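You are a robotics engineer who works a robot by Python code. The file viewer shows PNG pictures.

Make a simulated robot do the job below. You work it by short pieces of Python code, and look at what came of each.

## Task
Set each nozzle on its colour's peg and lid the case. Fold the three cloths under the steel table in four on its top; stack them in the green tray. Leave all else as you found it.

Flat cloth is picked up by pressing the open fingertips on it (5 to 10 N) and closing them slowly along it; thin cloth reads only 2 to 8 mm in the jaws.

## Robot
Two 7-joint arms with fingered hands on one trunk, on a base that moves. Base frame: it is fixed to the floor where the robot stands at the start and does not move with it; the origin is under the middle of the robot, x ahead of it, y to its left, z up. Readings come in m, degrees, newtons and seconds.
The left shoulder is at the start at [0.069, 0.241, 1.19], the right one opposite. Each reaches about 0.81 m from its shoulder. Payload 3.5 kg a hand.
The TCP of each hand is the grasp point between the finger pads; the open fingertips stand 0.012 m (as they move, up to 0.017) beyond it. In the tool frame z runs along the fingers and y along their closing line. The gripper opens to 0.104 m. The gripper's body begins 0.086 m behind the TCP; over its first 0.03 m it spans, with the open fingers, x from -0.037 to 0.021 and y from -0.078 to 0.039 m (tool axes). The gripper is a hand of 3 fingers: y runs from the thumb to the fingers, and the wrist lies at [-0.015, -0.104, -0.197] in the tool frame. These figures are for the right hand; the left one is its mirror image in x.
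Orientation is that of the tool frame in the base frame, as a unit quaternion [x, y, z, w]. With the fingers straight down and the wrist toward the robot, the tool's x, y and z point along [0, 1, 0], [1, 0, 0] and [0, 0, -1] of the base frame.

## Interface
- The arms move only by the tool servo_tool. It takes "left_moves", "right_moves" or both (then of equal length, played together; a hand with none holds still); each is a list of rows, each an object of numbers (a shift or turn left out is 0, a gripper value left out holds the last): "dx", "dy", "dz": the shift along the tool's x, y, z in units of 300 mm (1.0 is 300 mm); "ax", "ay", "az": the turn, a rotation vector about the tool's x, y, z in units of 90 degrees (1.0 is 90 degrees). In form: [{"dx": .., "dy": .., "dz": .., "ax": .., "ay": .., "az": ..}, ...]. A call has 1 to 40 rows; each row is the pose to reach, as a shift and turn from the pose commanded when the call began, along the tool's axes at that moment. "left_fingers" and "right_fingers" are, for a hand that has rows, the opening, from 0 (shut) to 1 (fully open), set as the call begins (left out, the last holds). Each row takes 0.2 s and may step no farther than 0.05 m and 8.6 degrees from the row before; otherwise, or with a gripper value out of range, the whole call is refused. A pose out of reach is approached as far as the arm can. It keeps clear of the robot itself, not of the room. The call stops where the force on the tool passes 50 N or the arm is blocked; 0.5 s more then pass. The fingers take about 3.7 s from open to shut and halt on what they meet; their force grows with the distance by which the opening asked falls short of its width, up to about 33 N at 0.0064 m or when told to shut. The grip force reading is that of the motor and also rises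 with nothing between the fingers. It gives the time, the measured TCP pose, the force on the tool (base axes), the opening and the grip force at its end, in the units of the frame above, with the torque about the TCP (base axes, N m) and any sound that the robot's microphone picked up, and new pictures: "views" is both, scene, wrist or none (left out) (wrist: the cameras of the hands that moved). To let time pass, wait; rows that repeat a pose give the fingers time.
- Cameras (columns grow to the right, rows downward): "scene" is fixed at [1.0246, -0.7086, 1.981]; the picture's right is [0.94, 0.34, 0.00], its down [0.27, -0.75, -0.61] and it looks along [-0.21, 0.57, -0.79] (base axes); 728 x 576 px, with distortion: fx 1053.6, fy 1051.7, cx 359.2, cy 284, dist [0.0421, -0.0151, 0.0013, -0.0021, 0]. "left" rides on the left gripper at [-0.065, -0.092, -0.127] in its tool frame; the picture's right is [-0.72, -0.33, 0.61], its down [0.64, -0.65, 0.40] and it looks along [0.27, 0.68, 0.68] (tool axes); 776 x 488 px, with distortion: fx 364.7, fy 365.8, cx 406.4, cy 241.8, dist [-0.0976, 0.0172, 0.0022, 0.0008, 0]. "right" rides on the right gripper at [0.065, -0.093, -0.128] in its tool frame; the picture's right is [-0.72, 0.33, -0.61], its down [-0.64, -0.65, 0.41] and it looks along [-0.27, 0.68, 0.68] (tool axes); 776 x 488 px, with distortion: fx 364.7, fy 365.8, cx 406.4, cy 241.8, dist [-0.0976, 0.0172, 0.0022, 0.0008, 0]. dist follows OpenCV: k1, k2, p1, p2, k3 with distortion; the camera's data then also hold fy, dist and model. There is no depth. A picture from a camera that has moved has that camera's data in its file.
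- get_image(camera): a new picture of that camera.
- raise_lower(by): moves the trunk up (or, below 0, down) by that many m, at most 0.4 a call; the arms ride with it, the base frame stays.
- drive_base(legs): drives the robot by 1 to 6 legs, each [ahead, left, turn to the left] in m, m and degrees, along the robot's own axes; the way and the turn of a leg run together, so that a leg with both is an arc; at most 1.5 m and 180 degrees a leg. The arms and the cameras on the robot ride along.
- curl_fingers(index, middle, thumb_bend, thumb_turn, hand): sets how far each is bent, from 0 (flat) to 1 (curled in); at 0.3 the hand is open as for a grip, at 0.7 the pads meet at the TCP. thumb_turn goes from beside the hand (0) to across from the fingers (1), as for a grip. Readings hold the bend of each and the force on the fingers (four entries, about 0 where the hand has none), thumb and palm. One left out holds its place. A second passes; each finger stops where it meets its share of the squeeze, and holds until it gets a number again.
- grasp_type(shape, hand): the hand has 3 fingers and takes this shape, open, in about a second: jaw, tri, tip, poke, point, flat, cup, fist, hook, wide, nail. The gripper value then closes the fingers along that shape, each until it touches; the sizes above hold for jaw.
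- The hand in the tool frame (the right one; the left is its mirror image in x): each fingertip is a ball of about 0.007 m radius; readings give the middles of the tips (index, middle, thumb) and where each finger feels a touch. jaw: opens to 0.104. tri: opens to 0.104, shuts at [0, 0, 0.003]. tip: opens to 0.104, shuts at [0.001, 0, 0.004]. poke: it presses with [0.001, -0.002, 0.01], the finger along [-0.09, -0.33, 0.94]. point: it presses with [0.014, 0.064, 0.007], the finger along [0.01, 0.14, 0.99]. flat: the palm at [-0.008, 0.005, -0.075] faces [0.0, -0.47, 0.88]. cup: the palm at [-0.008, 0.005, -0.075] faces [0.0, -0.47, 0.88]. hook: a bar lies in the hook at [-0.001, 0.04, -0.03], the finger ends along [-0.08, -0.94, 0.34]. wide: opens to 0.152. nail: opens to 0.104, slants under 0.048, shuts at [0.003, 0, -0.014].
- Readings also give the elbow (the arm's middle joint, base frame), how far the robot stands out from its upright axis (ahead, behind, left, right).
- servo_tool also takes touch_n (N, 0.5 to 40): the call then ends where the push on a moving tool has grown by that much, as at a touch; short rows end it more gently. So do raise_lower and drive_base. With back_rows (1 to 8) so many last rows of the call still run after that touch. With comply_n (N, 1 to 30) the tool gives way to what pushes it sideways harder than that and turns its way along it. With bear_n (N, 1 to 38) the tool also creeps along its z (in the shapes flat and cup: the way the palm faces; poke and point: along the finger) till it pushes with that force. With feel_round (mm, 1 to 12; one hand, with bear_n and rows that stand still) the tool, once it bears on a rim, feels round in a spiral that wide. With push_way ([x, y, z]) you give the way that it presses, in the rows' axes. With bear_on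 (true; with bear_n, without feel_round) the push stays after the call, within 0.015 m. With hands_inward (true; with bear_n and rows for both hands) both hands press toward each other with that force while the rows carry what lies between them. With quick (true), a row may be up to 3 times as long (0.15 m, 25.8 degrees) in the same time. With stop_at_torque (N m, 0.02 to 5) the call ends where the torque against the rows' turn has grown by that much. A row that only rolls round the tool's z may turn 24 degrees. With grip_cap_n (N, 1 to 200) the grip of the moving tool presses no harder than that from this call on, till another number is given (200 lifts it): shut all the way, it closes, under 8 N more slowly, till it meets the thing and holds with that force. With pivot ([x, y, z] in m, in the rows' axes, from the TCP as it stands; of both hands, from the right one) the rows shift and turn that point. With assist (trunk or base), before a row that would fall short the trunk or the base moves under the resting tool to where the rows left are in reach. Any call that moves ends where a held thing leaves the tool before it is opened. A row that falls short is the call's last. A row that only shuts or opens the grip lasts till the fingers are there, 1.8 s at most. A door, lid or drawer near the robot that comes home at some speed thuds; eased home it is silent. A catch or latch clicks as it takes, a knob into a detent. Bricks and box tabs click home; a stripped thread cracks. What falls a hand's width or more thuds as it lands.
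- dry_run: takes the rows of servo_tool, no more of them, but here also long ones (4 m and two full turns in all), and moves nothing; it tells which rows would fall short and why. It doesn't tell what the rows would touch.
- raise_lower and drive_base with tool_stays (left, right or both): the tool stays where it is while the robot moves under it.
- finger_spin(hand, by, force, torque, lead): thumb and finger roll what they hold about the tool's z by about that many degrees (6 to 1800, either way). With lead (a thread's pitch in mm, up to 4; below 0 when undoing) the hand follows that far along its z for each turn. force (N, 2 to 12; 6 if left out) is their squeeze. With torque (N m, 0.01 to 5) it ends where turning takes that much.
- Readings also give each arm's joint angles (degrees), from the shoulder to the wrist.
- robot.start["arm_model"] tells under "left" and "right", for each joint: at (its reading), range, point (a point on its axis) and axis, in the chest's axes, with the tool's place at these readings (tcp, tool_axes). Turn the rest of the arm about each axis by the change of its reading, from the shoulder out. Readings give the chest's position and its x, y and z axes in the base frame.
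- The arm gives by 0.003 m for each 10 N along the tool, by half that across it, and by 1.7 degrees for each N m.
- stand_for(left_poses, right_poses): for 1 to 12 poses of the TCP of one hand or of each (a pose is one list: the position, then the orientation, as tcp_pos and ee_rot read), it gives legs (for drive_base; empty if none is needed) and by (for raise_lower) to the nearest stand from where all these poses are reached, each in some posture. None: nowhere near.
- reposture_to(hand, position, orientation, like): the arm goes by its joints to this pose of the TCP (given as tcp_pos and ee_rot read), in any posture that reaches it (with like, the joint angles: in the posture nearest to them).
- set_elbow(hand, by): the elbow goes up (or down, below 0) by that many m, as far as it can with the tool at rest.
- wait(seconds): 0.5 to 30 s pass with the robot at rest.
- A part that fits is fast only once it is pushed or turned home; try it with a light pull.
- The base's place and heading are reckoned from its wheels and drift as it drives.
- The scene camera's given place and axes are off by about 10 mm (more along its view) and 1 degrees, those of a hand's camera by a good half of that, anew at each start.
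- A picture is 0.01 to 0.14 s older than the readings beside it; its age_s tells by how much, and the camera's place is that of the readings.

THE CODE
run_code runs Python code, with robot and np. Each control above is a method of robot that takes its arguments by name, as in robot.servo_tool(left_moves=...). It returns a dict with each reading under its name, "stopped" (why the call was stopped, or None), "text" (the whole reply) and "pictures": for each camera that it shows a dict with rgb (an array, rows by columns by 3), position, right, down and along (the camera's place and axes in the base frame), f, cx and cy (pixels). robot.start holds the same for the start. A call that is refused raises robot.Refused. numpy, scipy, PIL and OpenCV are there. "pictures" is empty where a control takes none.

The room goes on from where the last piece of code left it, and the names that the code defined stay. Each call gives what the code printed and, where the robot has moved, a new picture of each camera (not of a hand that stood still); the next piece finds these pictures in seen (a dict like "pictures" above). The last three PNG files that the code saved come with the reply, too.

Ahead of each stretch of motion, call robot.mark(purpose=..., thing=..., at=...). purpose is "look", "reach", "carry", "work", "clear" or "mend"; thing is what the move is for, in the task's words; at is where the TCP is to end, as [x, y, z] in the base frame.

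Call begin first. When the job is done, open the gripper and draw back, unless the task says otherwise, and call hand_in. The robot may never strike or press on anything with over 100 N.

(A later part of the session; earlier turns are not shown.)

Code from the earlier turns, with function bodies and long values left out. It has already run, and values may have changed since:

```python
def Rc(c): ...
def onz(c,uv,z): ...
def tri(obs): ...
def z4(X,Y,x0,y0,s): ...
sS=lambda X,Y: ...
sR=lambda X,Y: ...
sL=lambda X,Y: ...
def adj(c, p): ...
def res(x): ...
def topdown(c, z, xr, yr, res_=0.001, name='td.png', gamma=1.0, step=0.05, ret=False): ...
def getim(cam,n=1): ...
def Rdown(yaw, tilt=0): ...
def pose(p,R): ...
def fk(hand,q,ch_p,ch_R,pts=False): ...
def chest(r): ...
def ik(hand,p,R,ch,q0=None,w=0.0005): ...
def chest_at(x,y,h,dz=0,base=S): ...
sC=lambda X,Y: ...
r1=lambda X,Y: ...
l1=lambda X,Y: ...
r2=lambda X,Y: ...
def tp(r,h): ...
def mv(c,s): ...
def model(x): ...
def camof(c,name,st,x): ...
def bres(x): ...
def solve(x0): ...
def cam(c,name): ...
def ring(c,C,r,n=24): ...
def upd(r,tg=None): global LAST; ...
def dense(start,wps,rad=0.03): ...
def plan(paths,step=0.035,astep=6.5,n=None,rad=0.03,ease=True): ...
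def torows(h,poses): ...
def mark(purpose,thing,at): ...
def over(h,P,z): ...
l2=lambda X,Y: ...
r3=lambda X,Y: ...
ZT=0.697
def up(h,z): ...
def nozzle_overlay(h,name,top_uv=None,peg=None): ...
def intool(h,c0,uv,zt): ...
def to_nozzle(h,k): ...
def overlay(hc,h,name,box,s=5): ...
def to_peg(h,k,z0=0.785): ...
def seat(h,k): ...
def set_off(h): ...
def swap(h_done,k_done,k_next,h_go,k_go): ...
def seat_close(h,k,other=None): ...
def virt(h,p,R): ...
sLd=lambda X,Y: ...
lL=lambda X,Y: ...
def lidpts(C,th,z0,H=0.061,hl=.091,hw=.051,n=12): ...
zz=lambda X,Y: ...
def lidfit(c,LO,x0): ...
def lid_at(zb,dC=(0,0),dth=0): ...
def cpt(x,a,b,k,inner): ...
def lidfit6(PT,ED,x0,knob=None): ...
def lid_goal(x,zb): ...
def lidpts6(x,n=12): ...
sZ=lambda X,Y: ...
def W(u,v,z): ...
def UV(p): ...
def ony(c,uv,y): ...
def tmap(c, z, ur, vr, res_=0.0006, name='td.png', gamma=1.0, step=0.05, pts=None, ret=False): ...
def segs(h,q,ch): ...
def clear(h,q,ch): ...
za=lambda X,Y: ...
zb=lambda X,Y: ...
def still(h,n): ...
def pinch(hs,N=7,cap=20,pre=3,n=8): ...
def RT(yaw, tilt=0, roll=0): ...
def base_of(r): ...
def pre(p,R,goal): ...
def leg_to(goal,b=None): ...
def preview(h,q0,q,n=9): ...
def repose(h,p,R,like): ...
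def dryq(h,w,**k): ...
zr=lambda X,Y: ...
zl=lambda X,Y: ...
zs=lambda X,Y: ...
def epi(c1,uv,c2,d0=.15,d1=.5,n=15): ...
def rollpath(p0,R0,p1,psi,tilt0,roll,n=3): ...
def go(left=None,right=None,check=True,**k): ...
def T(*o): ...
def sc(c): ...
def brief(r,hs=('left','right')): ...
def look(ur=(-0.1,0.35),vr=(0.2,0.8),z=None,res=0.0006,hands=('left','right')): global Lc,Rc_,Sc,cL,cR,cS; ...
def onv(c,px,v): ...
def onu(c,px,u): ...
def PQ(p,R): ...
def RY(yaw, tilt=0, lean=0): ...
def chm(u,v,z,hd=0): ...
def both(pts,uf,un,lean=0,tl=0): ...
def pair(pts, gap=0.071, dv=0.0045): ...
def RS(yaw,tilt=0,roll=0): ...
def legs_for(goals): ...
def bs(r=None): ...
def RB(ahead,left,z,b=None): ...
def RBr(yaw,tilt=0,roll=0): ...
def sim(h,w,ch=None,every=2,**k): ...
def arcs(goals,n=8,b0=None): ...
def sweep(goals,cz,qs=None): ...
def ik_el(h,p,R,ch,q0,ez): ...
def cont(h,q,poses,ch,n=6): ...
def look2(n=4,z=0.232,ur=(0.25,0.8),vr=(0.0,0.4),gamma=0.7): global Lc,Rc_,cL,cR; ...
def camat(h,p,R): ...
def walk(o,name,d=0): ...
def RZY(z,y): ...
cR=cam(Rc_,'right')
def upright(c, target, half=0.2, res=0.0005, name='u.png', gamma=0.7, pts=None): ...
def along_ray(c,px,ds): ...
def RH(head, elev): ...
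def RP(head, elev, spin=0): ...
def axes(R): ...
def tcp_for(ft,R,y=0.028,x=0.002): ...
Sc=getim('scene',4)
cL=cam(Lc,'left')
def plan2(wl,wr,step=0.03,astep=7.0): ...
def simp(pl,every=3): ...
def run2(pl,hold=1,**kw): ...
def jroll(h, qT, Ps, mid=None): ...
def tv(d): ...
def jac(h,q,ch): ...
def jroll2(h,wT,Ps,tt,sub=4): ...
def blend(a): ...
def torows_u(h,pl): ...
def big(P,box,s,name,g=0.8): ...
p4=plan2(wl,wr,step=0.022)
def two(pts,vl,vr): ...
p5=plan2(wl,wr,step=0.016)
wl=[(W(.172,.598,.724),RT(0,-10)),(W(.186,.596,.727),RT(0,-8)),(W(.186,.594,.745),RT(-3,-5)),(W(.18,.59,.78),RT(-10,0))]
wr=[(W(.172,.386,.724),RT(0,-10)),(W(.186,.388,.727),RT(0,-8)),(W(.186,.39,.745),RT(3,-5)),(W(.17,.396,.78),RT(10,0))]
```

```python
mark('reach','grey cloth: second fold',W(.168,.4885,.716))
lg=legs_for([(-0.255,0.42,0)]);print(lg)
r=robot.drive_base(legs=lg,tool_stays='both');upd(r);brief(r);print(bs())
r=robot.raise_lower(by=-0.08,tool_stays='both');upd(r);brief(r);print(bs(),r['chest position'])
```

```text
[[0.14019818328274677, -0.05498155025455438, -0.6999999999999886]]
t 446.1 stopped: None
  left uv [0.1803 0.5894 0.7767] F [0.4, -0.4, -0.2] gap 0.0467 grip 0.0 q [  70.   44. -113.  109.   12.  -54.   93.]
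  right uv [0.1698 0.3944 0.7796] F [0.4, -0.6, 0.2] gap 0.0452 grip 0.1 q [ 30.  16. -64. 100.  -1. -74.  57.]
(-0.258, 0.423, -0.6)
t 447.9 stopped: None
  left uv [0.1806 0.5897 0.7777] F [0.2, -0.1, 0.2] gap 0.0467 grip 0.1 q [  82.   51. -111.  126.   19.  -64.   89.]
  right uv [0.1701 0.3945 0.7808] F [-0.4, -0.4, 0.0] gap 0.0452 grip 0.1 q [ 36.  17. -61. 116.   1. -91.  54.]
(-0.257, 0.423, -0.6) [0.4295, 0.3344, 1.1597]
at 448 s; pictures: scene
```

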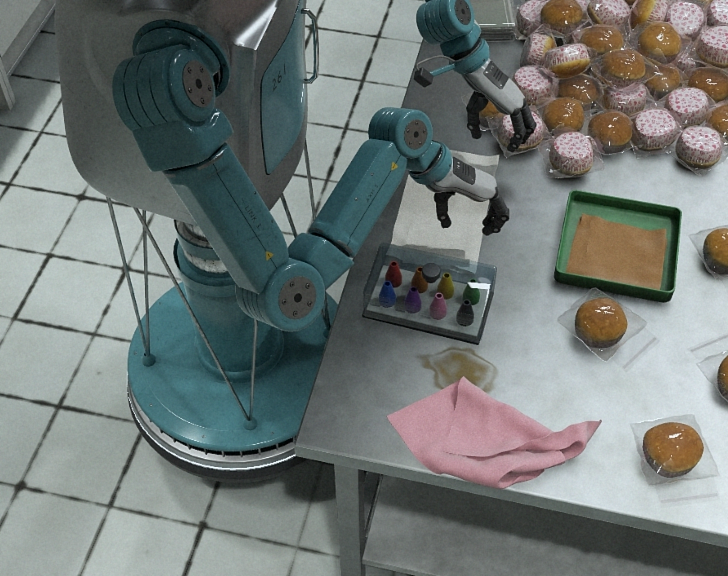

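```python
wl=[(W(.176,.55,.785),RT(-50,0)),(W(.168,.4885,.765),RT(-88,0)),(W(.168,.4885,.74),RT(-90,0))]
wr=[(W(.12,.43,.787),RT(50,0)),(W(.095,.4885,.765),RT(88,0)),(W(.095,.4885,.74),RT(90,0))]
p6=plan2(wl,wr,step=0.02);simp(p6,4)
```

```text
l 0 [  83   52 -111  126   20  -62   86] [0.02 0.88 1.09] 0.0 (0.109, 'hand0')
l 4 [  90   51 -117  123   28  -42   65] [0.03 0.88 1.11] 0.0 (0.113, 'hand0')
l 8 [ 102   42 -130  116   42  -22   43] [0.07 0.84 1.15] 0.0 (0.111, 'hand0')
l 12 [  98   33 -126  104   95  -19  -23] [0.09 0.8  1.13] 0.0 (0.096, 'hand0')
l 15 [  90   33 -121   98  103  -23  -40] [0.09 0.8  1.1 ] 0.0 (0.068, 'hand0')
r 0 [ 36  17 -61 117   3 -90  52] [-0.04  0.11  0.9 ] 0.0 (0.109, 'hand0')
r 4 [ 39  23 -65 121  16 -80  37] [-0.03  0.09  0.91] 0.0 (0.115, 'hand0')
r 8 [ 45  23 -69 118  32 -70  18] [-0.    0.09  0.93] 0.0 (0.113, 'hand0')
r 12 [ 51  17 -74 106  49 -63  -7] [0.02 0.11 0.94] 0.0 (0.097, 'hand0')
r 15 [ 51  16 -76 100  54 -59 -17] [0.02 0.12 0.94] 0.0 (0.068, 'hand0')
sep [0.191, 0.183, 0.175, 0.165, 0.155, 0.145, 0.135, 0.122, 0.105, 0.089, 0.078, 0.073, 0.073, 0.073, 0.073, 0.073]
every row is in reach
at 448 s; pictures: scene
```

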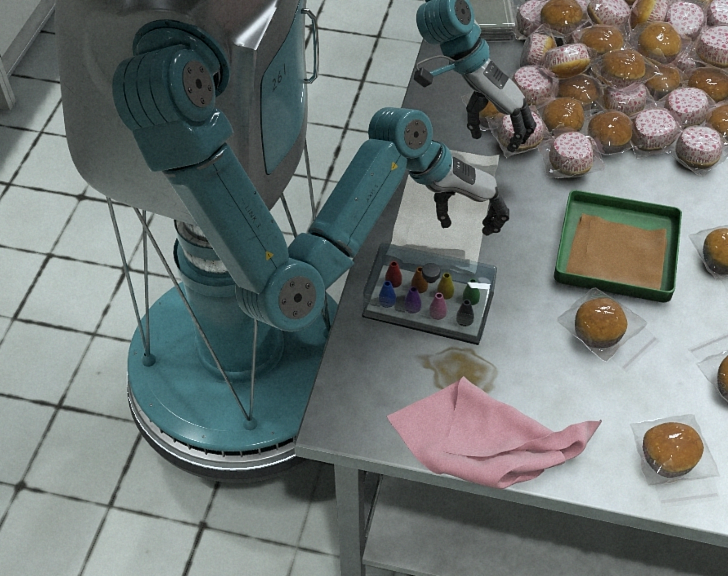

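```python
r=run2(p6,hold=1)
look()
tmap(cR,ZT+0.005,(0.02,0.22),(0.33,0.66),0.0004,'b.png',pts=[(.095,.4885),(.168,.4885)]);tmap(cL,ZT+0.005,(0.02,0.22),(0.33,0.66),0.0004,'a.png',pts=[(.095,.4885),(.168,.4885)])
```

```text
t 453.0 stopped: None
  left uv [0.1682 0.4879 0.7366] F [0.3, -0.3, 1.0] gap 0.0467 grip 0.0 q [ 55.  36. -73.  97.  78. -54. -42.]
  right uv [0.0955 0.4879 0.74  ] F [0.1, -0.2, 0.3] gap 0.0452 grip 0.1 q [ 51.  17. -77. 100.  53. -58. -16.]
at 453 s; pictures: scene, right, left, lr.png, b.png, a.png
```

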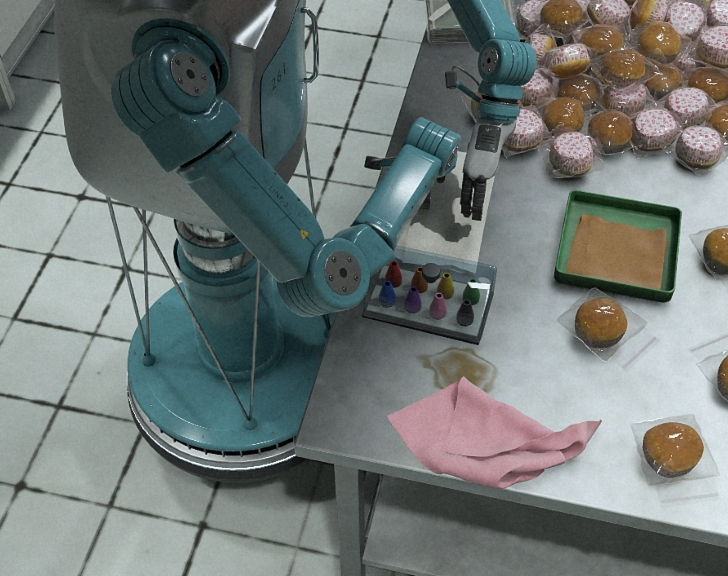

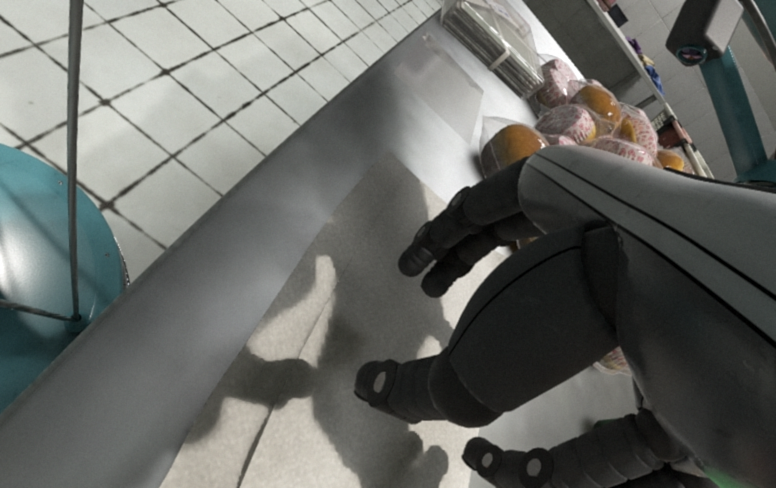

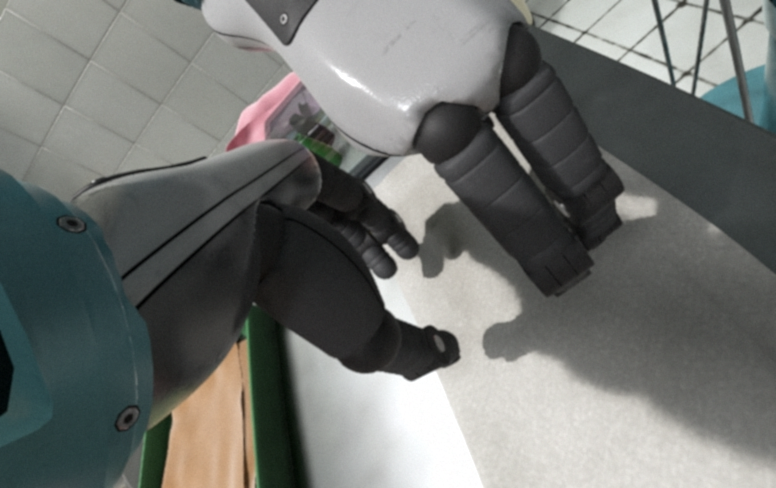

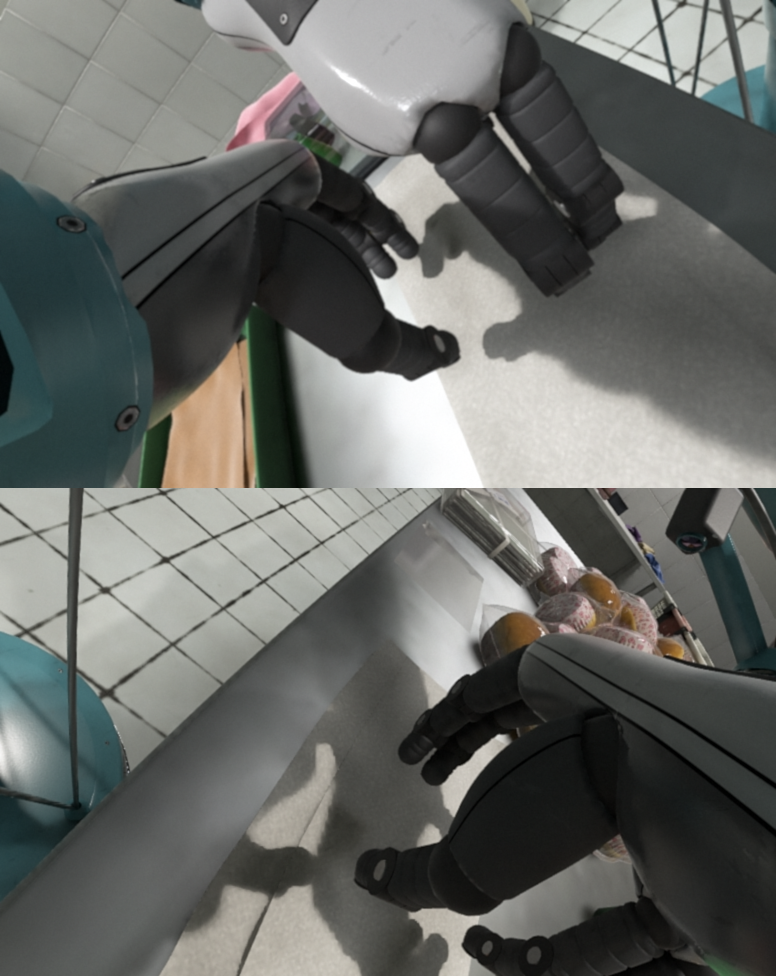

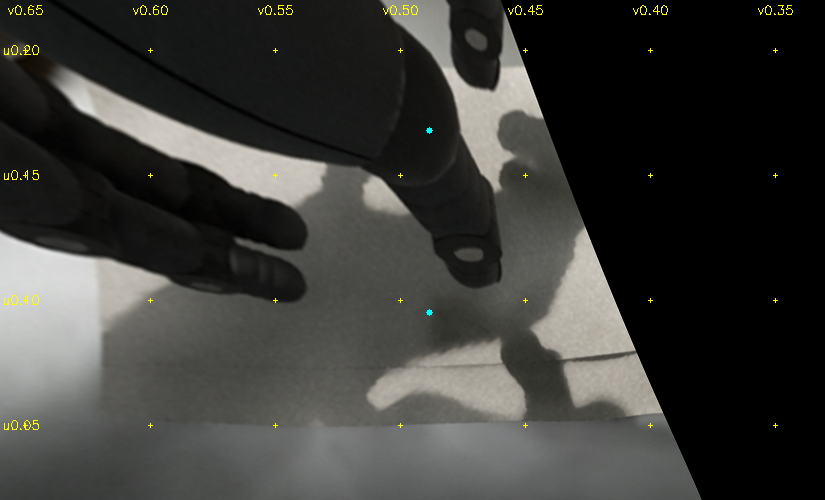

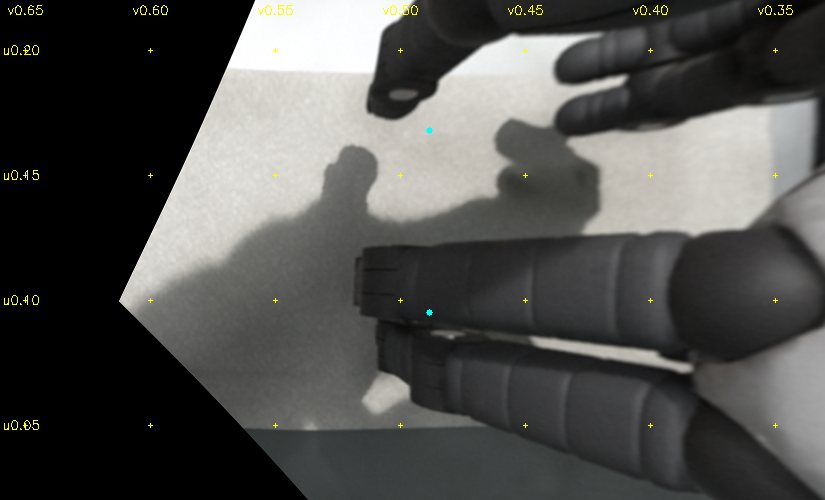

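```python
mark('work','grey cloth: pinch the second fold',W(.168,.486,.714))
go(left=[W(.168,.486,.724)],right=[W(.095,.486,.724)],step=0.01,ease=False,quiet=True)
go(left=[W(.168,.486,.708)],right=[W(.095,.486,.708)],touch_n=4,step=0.008,ease=False)
r=pinch(('left','right'),n=10)
go(left=[W(.168,.483,.742)],right=[W(.096,.483,.742)],step=0.009)
look()
```

```text
t 455.8 stopped: stopped in row 2 (left hand): the force on the tool changed by as much as was asked; the commanded pose now lies on the row's line, as far along as the tool got
  left uv [0.1682 0.4844 0.7128] F [0.2, -0.1, 1.7] gap 0.0467 grip 0.0 q [ 53.  34. -73.  93.  77. -52. -44.]
  right uv [0.0958 0.485  0.7144] F [-0.1, -0.2, -0.5] gap 0.0456 grip 0.1 q [ 49.  17. -78.  97.  53. -54. -19.]
t 456.9 stopped: None
  left uv [0.1685 0.4839 0.7125] F [-0.5, 0.3, 7.3] gap 0.0471 grip 0.0 q [ 53.  34. -73.  93.  78. -51. -45.]
  right uv [0.0959 0.4857 0.7126] F [-0.1, -0.9, 8.5] gap 0.0475 grip 0.0 q [ 49.  16. -78.  96.  53. -54. -19.]
t 461.5 stopped: None
  left uv [0.1676 0.484  0.7133] F [-2.5, -0.4, 7.0] gap 0.0 grip 19.9 q [ 53.  34. -73.  93.  77. -52. -44.]
  right uv [0.0974 0.4863 0.7138] F [2.6, 1.2, 6.4] gap 0.0 grip 20.0 q [ 49.  16. -78.  96.  53. -54. -19.]
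[[-0.0043, 0.0044, 0.0043], [0.0113, 0.0014, 0.0048], [-0.0015, -0.0106, 0.0038]]
[[0.0073, -0.0013, 0.0031], [-0.01, 0.0013, 0.0034], [-0.0024, -0.0112, 0.0033]]
t 462.9 stopped: None
  left uv [0.1665 0.4835 0.738 ] F [-2.6, -1.4, -0.3] gap 0.0 grip 20.1 q [ 55.  35. -72.  97.  77. -54. -41.]
  right uv [0.0958 0.4817 0.7374] F [3.3, 1.3, -0.3] gap 0.0 grip 20.1 q [ 51.  18. -77. 101.  53. -58. -16.]
at 463 s; pictures: scene, right, left, td.png, lr.png
```

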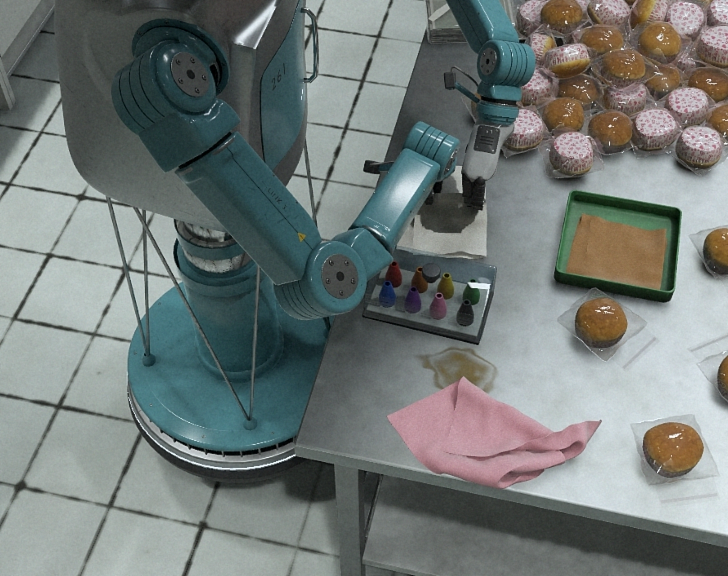

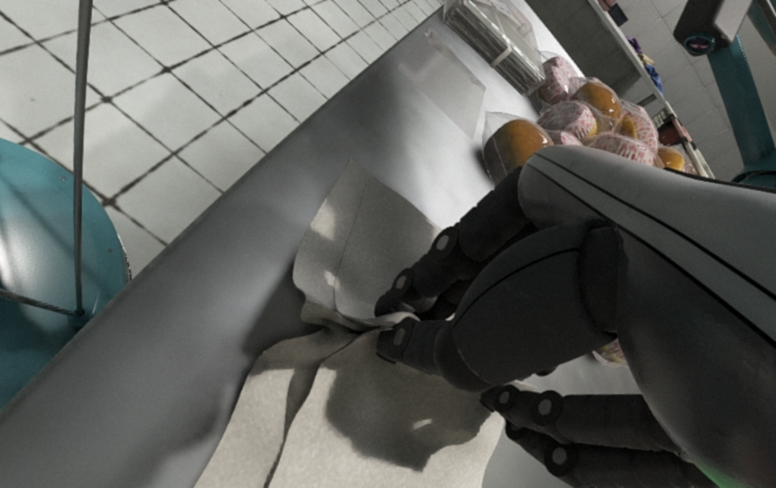

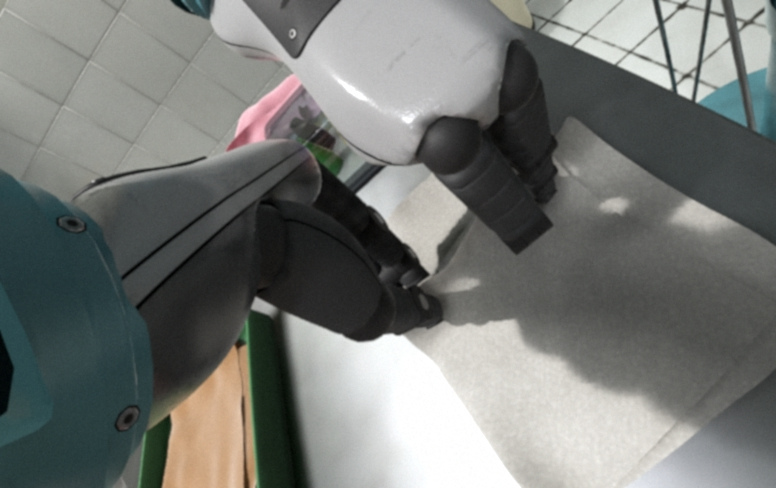

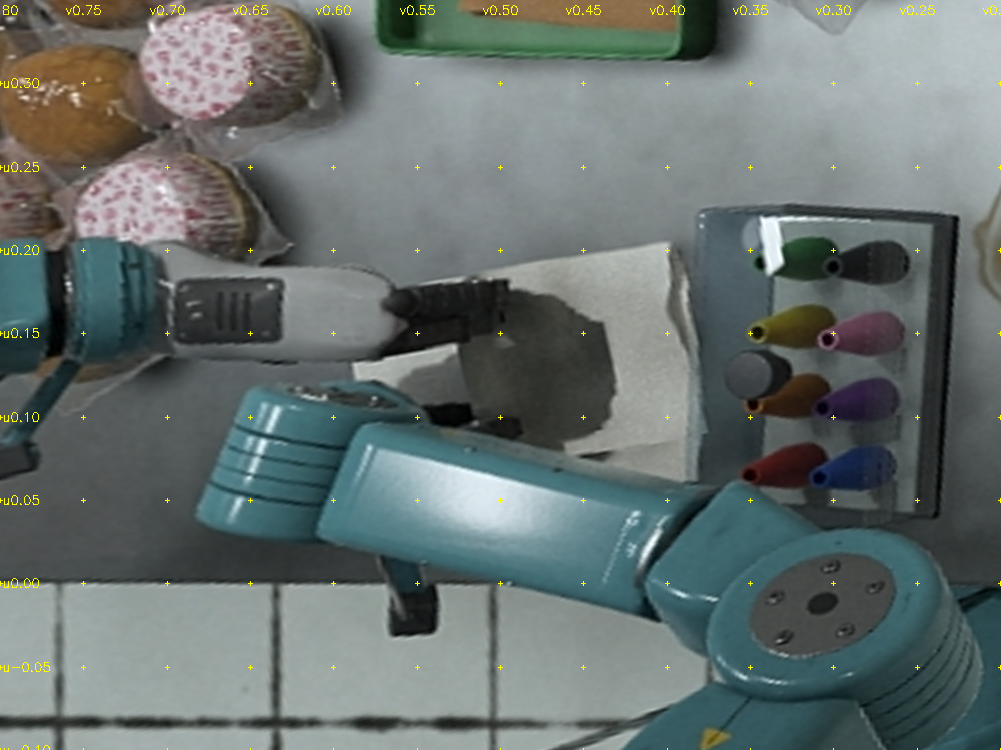

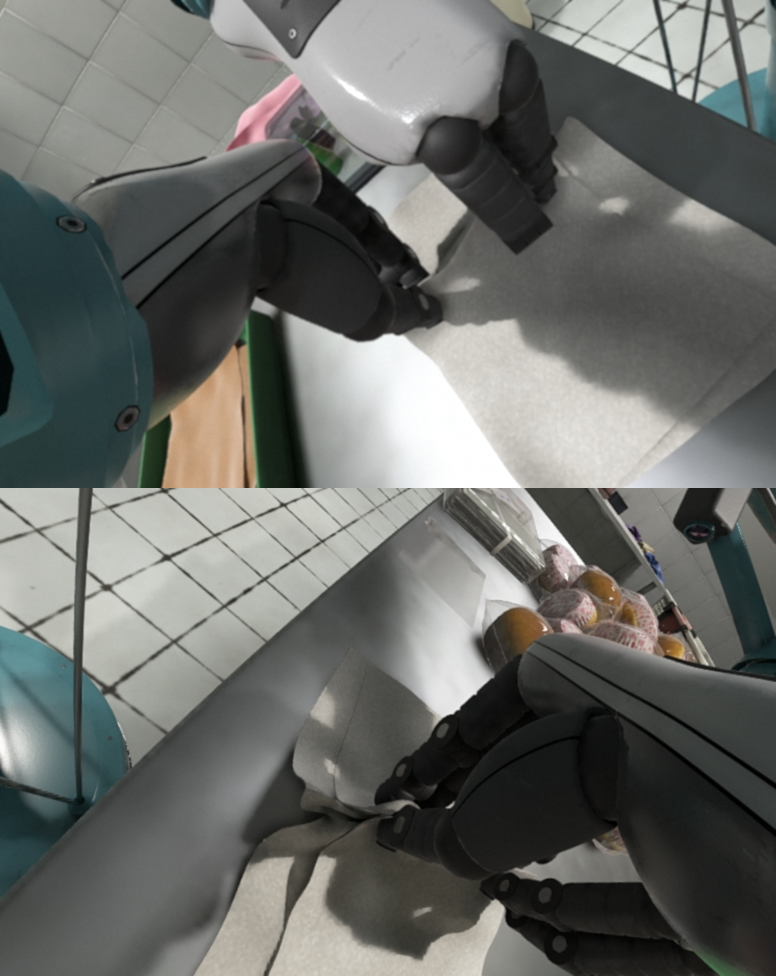

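```python
G=dict(gap=0.069,dv=0.004)
pp=pair([(.096,.478,.79,0,0),(.096,.452,.845,0,0),(.096,.415,.853,0,0)],**G)
p7=plan2(pp['left'],pp['right'],step=0.018);simp(p7,6)
mark('work','grey cloth: second fold',W(.096,.415,.853))
r=run2(p7,hold=2)
look()
big(Sc,(360,110,560,290),5,'c.png')
```

```text
l 0 [ 56  36 -72  98  77 -55 -39] [0.02 0.81 0.98] 0.0 (0.074, 'hand0')
l 6 [ 64  34 -69 108  78 -64 -25] [0.05 0.8  1.01] 0.0 (0.168, 'hand0')
l 10 [ 67  27 -70 105  75 -65 -20] [0.07 0.77 1.01] 0.0 (0.181, 'hand0')
r 0 [ 51  18 -77 102  54 -59 -16] [0.02 0.11 0.94] 0.0 (0.074, 'hand0')
r 6 [ 59  21 -71 115  61 -69  -9] [0.05 0.09 0.98] 0.0 (0.168, 'hand0')
r 10 [ 59  29 -68 121  66 -70 -11] [0.04 0.05 0.99] 0.0 (0.181, 'hand0')
sep [0.071, 0.07, 0.07, 0.069, 0.069, 0.069, 0.069, 0.069, 0.069, 0.069, 0.069]
every row is in reach
t 465.7 stopped: None
  left uv [0.1663 0.4114 0.8543] F [-1.6, -0.4, 0.5] gap 0.0 grip 20.3 q [ 66.  26. -70. 105.  74. -66. -20.]
  right uv [0.0954 0.4188 0.8525] F [1.9, 0.2, 0.2] gap 0.0 grip 19.9 q [ 59.  29. -68. 121.  66. -70. -11.]
at 467 s; pictures: scene, right, left, td.png, lr.png, c.png
```

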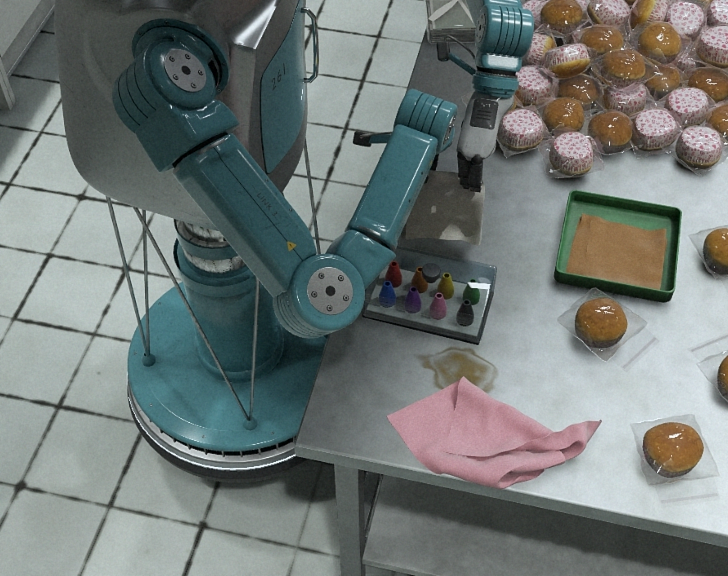

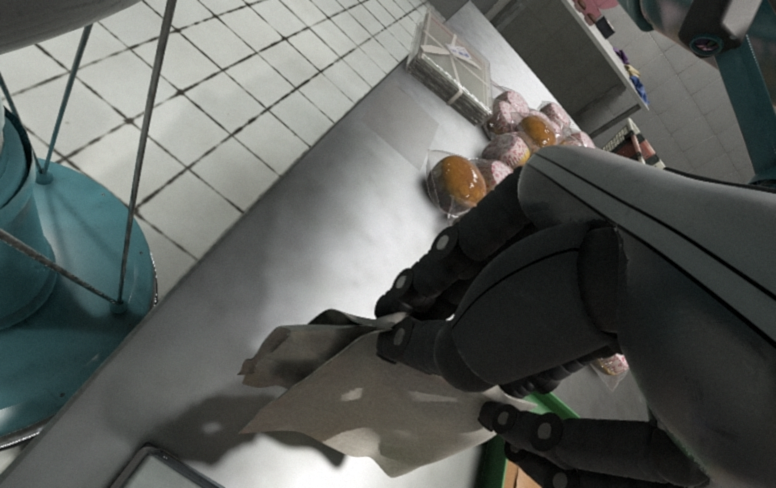

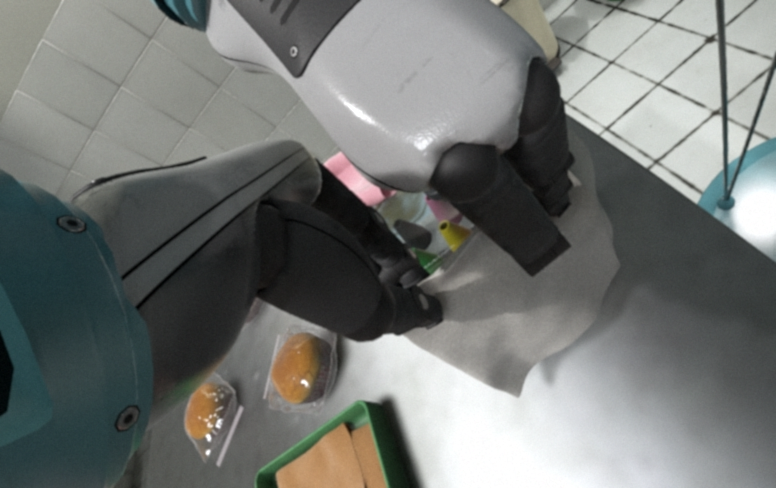

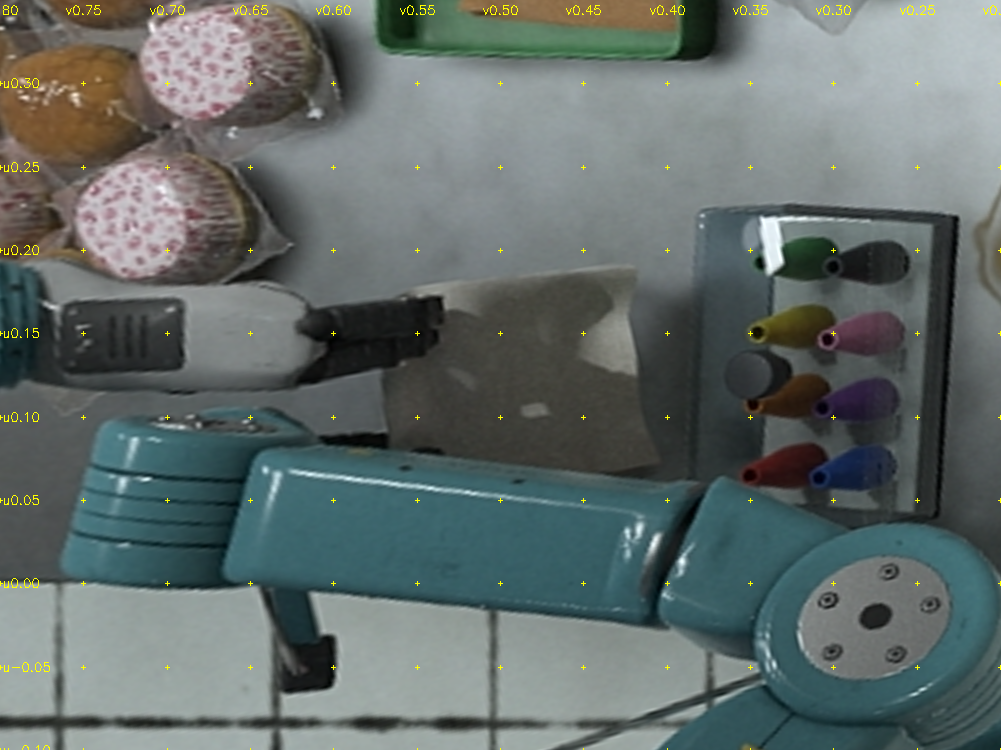

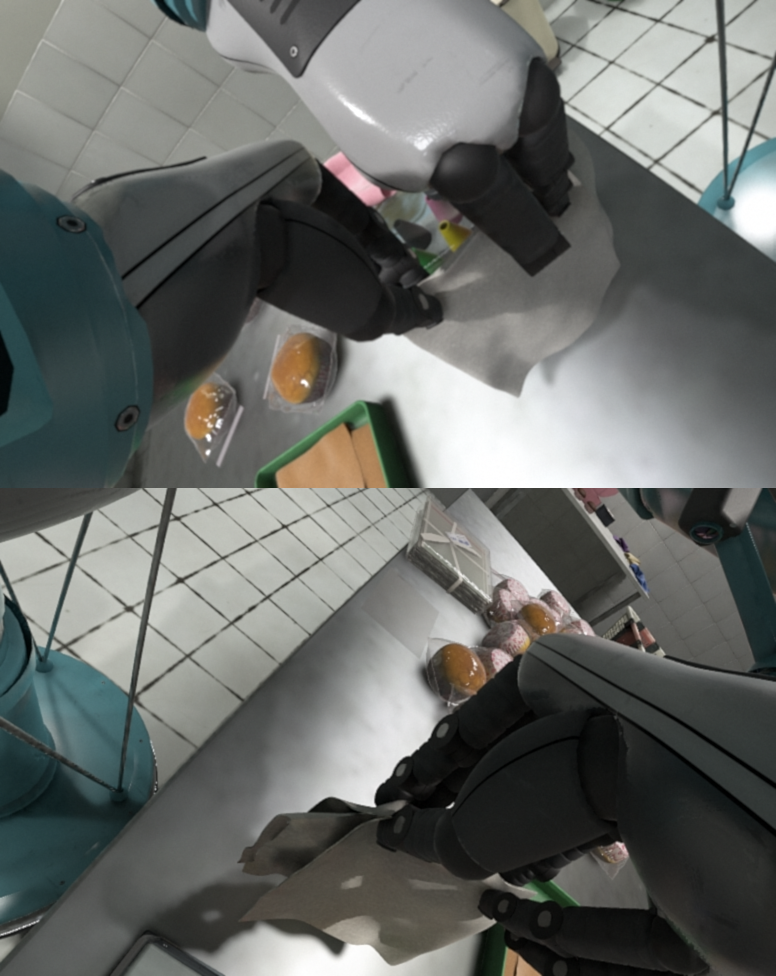

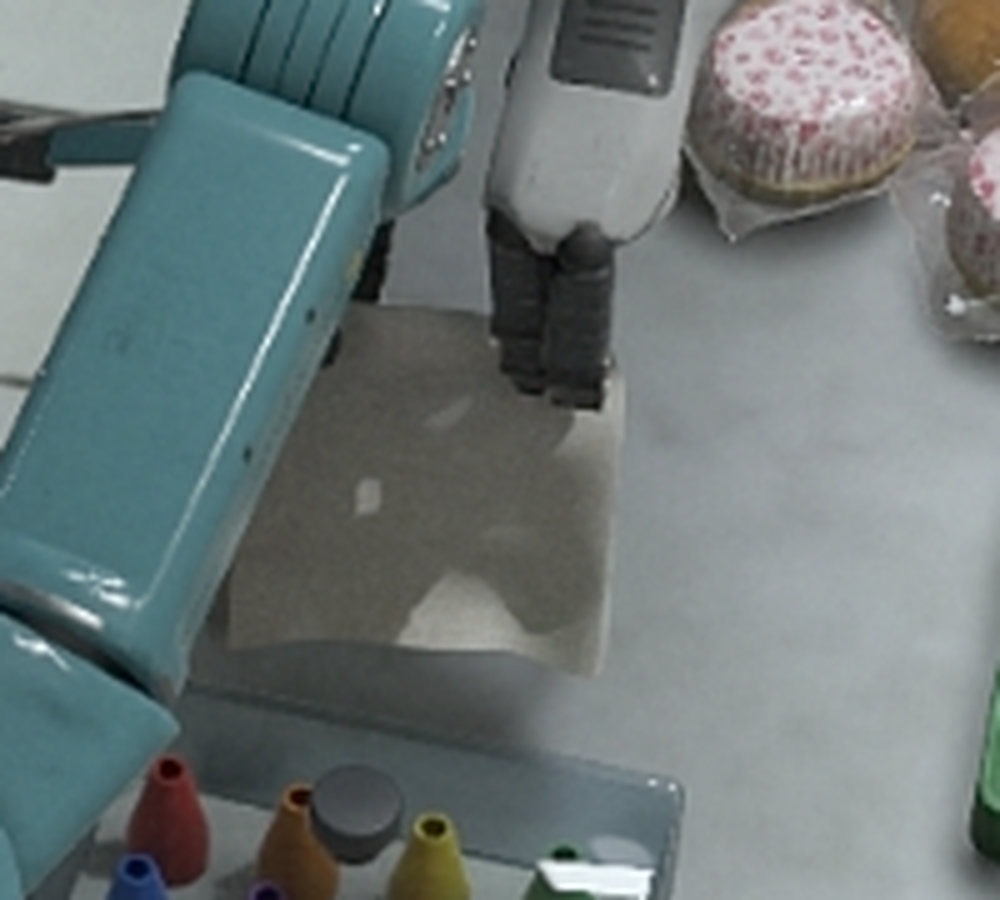

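```python
G=dict(gap=0.0685,dv=0.004)
pp=pair([(.094,.435,.836,0,0),(.092,.48,.822,0,0),(.09,.525,.795,0,3),(.088,.578,.728,0,8)],**G)
p8=plan2(pp['left'],pp['right'],step=0.017);simp(p8,6)
mark('work','grey cloth: lay it folded in four on the top',W(.088,.578,.728))
r=run2(p8,hold=2)
look()
big(Sc,(360,110,560,290),5,'c.png')
```

```text
l 0 [ 66  27 -70 106  74 -65 -21] [0.06 0.77 1.01] 0.0 (0.176, 'hand0')
l 6 [ 59  41 -68 109  80 -60 -33] [0.02 0.84 1.01] 0.0 (0.141, 'hand0')
l 12 [ 49  50 -65 102  92 -52 -57] [-0.03  0.87  1.  ] 0.0 (0.081, 'hand0')
l 15 [ 45  50 -64  97  97 -50 -66] [-0.04  0.87  0.99] 0.0 (0.054, 'hand0')
r 0 [ 58  28 -68 120  65 -70 -11] [0.04 0.06 0.98] 0.0 (0.176, 'hand0')
r 6 [ 57  13 -74 107  56 -69  -8] [0.05 0.13 0.96] 0.0 (0.141, 'hand0')
r 12 [ 56  -1 -80  87  50 -66  -9] [0.04 0.21 0.95] 0.0 (0.083, 'hand0')
r 15 [ 55  -6 -82  79  49 -63 -11] [0.04 0.23 0.95] 0.0 (0.057, 'hand0')
sep [0.069, 0.069, 0.069, 0.069, 0.069, 0.069, 0.069, 0.069, 0.069, 0.069, 0.069, 0.069, 0.069, 0.069, 0.069, 0.069]
every row is in reach
t 470.5 stopped: None
  left uv [0.1578 0.5737 0.7292] F [-1.5, -0.1, 0.7] gap 0.0 grip 20.3 q [ 46.  50. -64.  97.  97. -50. -66.]
  right uv [0.0867 0.5823 0.728 ] F [0.6, -0.4, 0.2] gap 0.0 grip 20.3 q [ 58.  -5. -86.  79.  52. -61.  -9.]
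at 471 s; pictures: scene, right, left, td.png, lr.png, c.png
```

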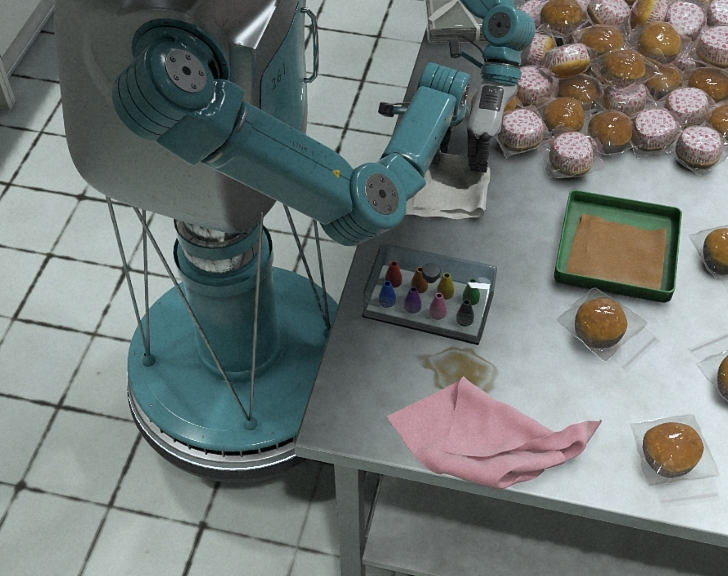

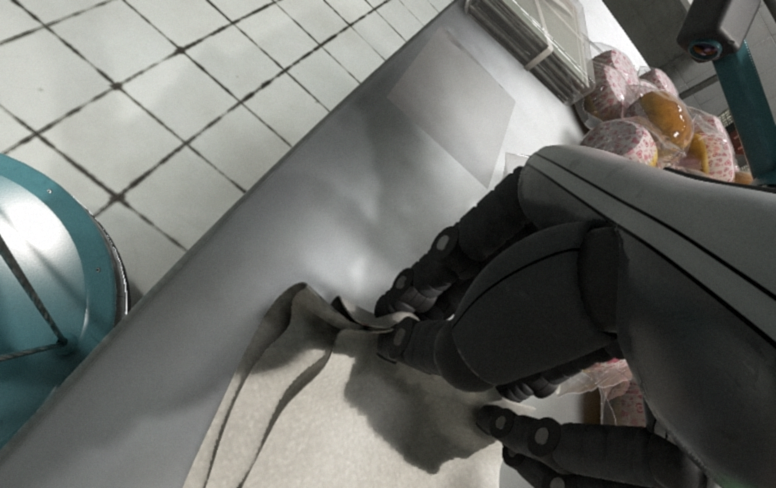

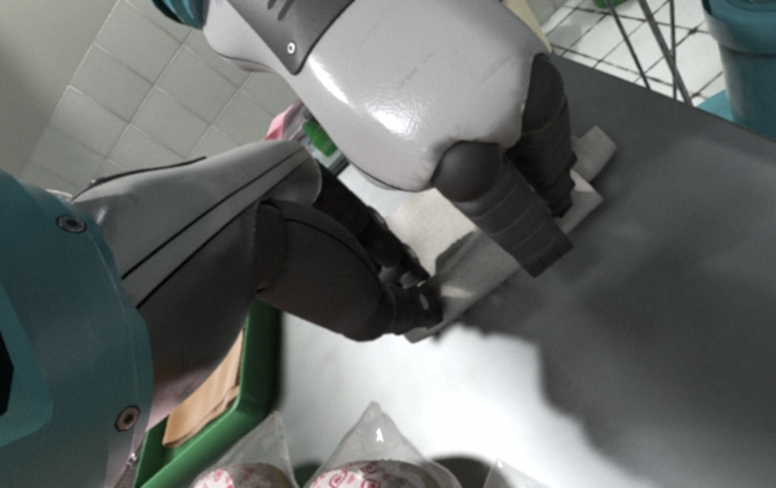

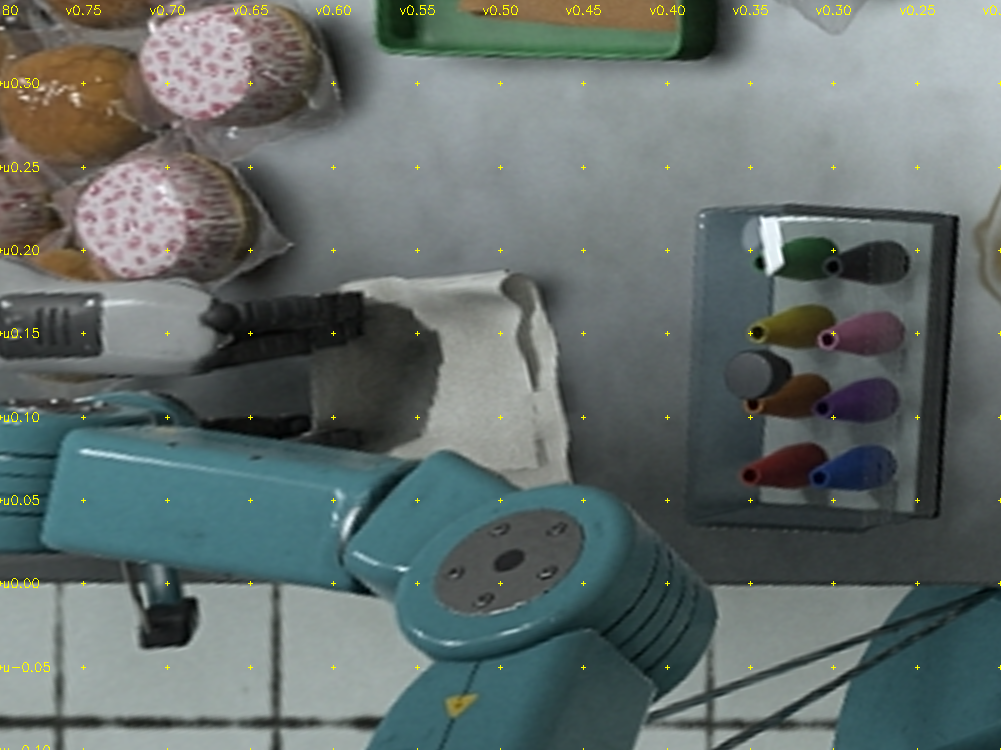

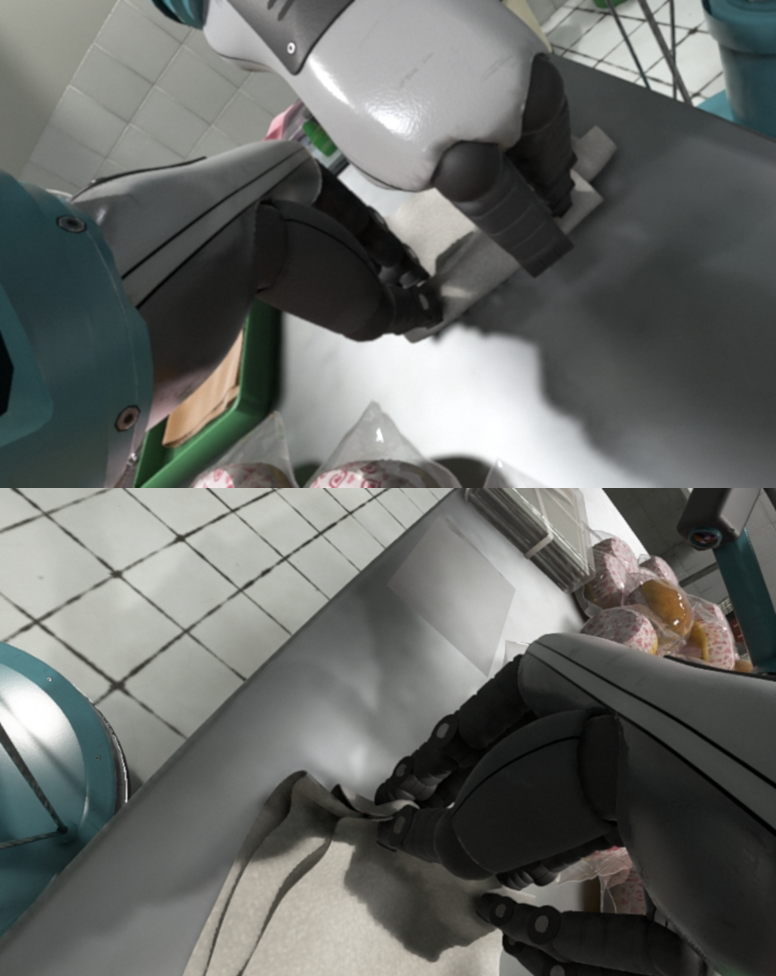

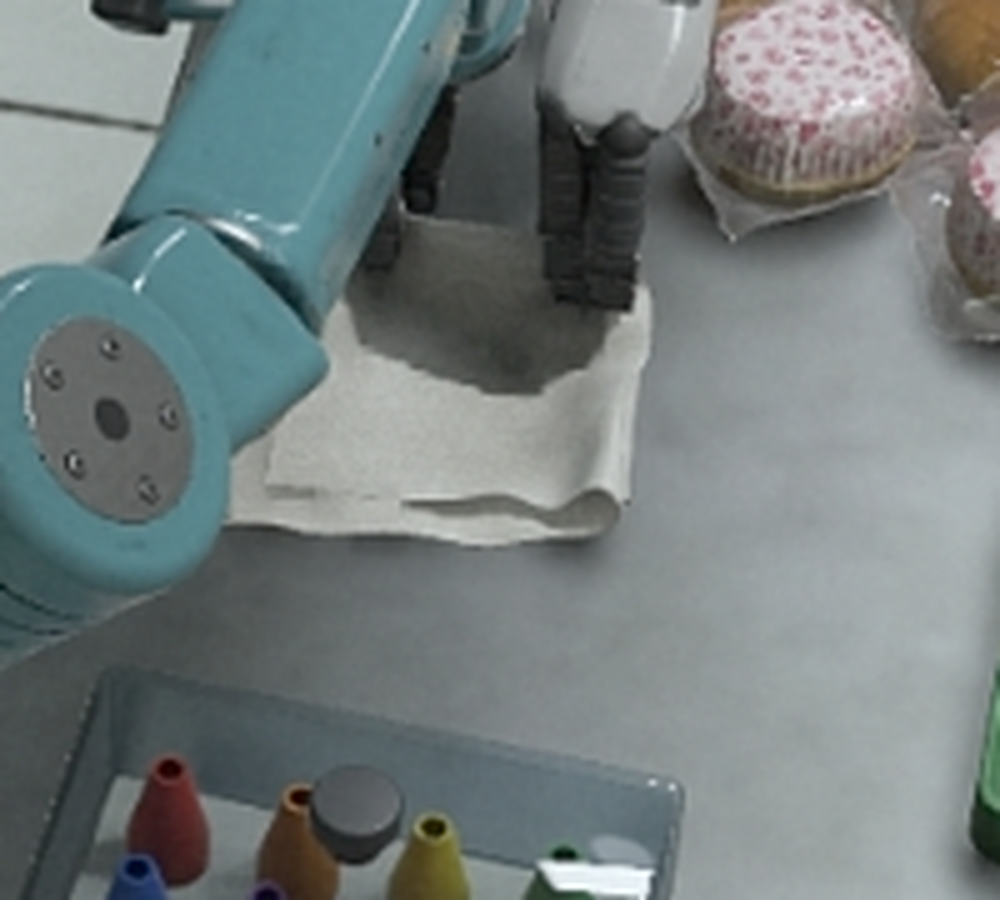

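```python
pp=pair([(0.09,.53,.795,0,4),(.12,.48,.868,4,0),(.22,.44,.875,12,0)],**G)
p9=plan2(pp['left'],pp['right'],step=0.024);simp(p9,6)
mark('carry','grey cloth: to the green tray',W(.381,.418,.748))
r=run2(p9,hold=0)
r=robot.raise_lower(by=1.045-r['chest position'][2],tool_stays='both');upd(r);brief(r);print(bs(),r['chest position'])
un=0.381
pp=pair([(0.31,.505,.885,17,0),(un,.578,.875,20,0),(un,.576,.830,20,0)],**G)
pa=plan2(pp['left'],pp['right'],step=0.02);simp(pa,4)
```

```text
l 0 [ 47  50 -65  99  95 -50 -63] [-0.03  0.87  0.99] 0.0 (0.063, 'hand0')
l 6 [ 62  42 -66 111  81 -62 -32] [0.03 0.84 1.02] 0.0 (0.173, 'hand0')
l 12 [ 71  27 -67  94  77 -64 -36] [0.08 0.77 1.03] 0.0 (0.202, 'hand0')
l 14 [ 73  24 -67  87  77 -63 -40] [0.09 0.76 1.04] 0.0 (0.201, 'hand0')
r 0 [ 58  -4 -85  82  52 -62  -8] [0.05 0.22 0.96] 0.0 (0.065, 'hand0')
r 6 [ 65  14 -76 109  59 -69  -4] [0.07 0.13 0.99] 0.0 (0.174, 'hand0')
r 12 [ 69  22 -70 105  65 -65 -19] [0.08 0.09 1.02] 0.0 (0.202, 'hand0')
r 14 [ 70  22 -70 101  67 -64 -24] [0.08 0.09 1.02] 0.0 (0.201, 'hand0')
sep [0.069, 0.069, 0.069, 0.069, 0.069, 0.069, 0.069, 0.069, 0.069, 0.069, 0.069, 0.069, 0.069, 0.069, 0.069]
every row is in reach
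t 474.1 stopped: None
  left uv [0.2899 0.4368 0.8768] F [-2.4, -0.1, 0.2] gap 0.0 grip 19.9 q [ 73.  24. -66.  87.  78. -63. -40.]
  right uv [0.2196 0.4446 0.8746] F [1.2, 0.9, -0.2] gap 0.0 grip 20.0 q [ 71.  22. -71. 101.  68. -62. -24.]
t 476.7 stopped: None
  left uv [0.2899 0.4371 0.878 ] F [-2.3, -0.9, 0.9] gap 0.0 grip 20.5 q [ 89.  27. -61. 101.  82. -75. -25.]
  right uv [0.2195 0.4443 0.8752] F [1.7, 0.1, -0.5] gap 0.0 grip 19.9 q [ 88.  22. -63. 113.  74. -76. -10.]
(-0.258, 0.423, -0.6) [0.4733, 0.3394, 1.0458]
l 0 [ 89  27 -60 100  82 -75 -27] [0.14 0.77 0.97] 0.0 (0.203, 'hand0')
l 4 [ 91  28 -58  89  85 -75 -41] [0.14 0.78 0.98] 0.0 (0.21, 'hand0')
l 8 [ 92  29 -56  74  88 -75 -57] [0.14 0.78 0.99] 0.0 (0.208, 'hand0')
l 12 [ 93  27 -55  61  90 -75 -70] [0.14 0.78 0.99] 0.0 (0.195, 'hand0')
l 15 [ 89  27 -56  62  89 -71 -72] [0.14 0.78 0.97] 0.0 (0.154, 'hand0')
r 0 [ 89  21 -63 111  74 -76 -11] [0.15 0.09 0.96] 0.0 (0.203, 'hand0')
r 4 [ 92  12 -65  94  73 -73 -19] [0.16 0.14 0.98] 0.0 (0.21, 'hand0')
r 8 [ 96  -1 -66  71  72 -68 -30] [0.16 0.21 0.99] 0.0 (0.208, 'hand0')
r 12 [ 98 -12 -66  49  73 -63 -42] [0.15 0.27 1.01] 0.0 (0.195, 'hand0')
r 15 [ 94 -11 -67  50  71 -59 -42] [0.15 0.26 0.98] 0.0 (0.154, 'hand0')
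sep [0.069, 0.069, 0.069, 0.069, 0.069, 0.069, 0.069, 0.069, 0.069, 0.069, 0.069, 0.069, 0.069, 0.069, 0.069, 0.069]
every row is in reach
at 477 s; pictures: scene, right, left
```

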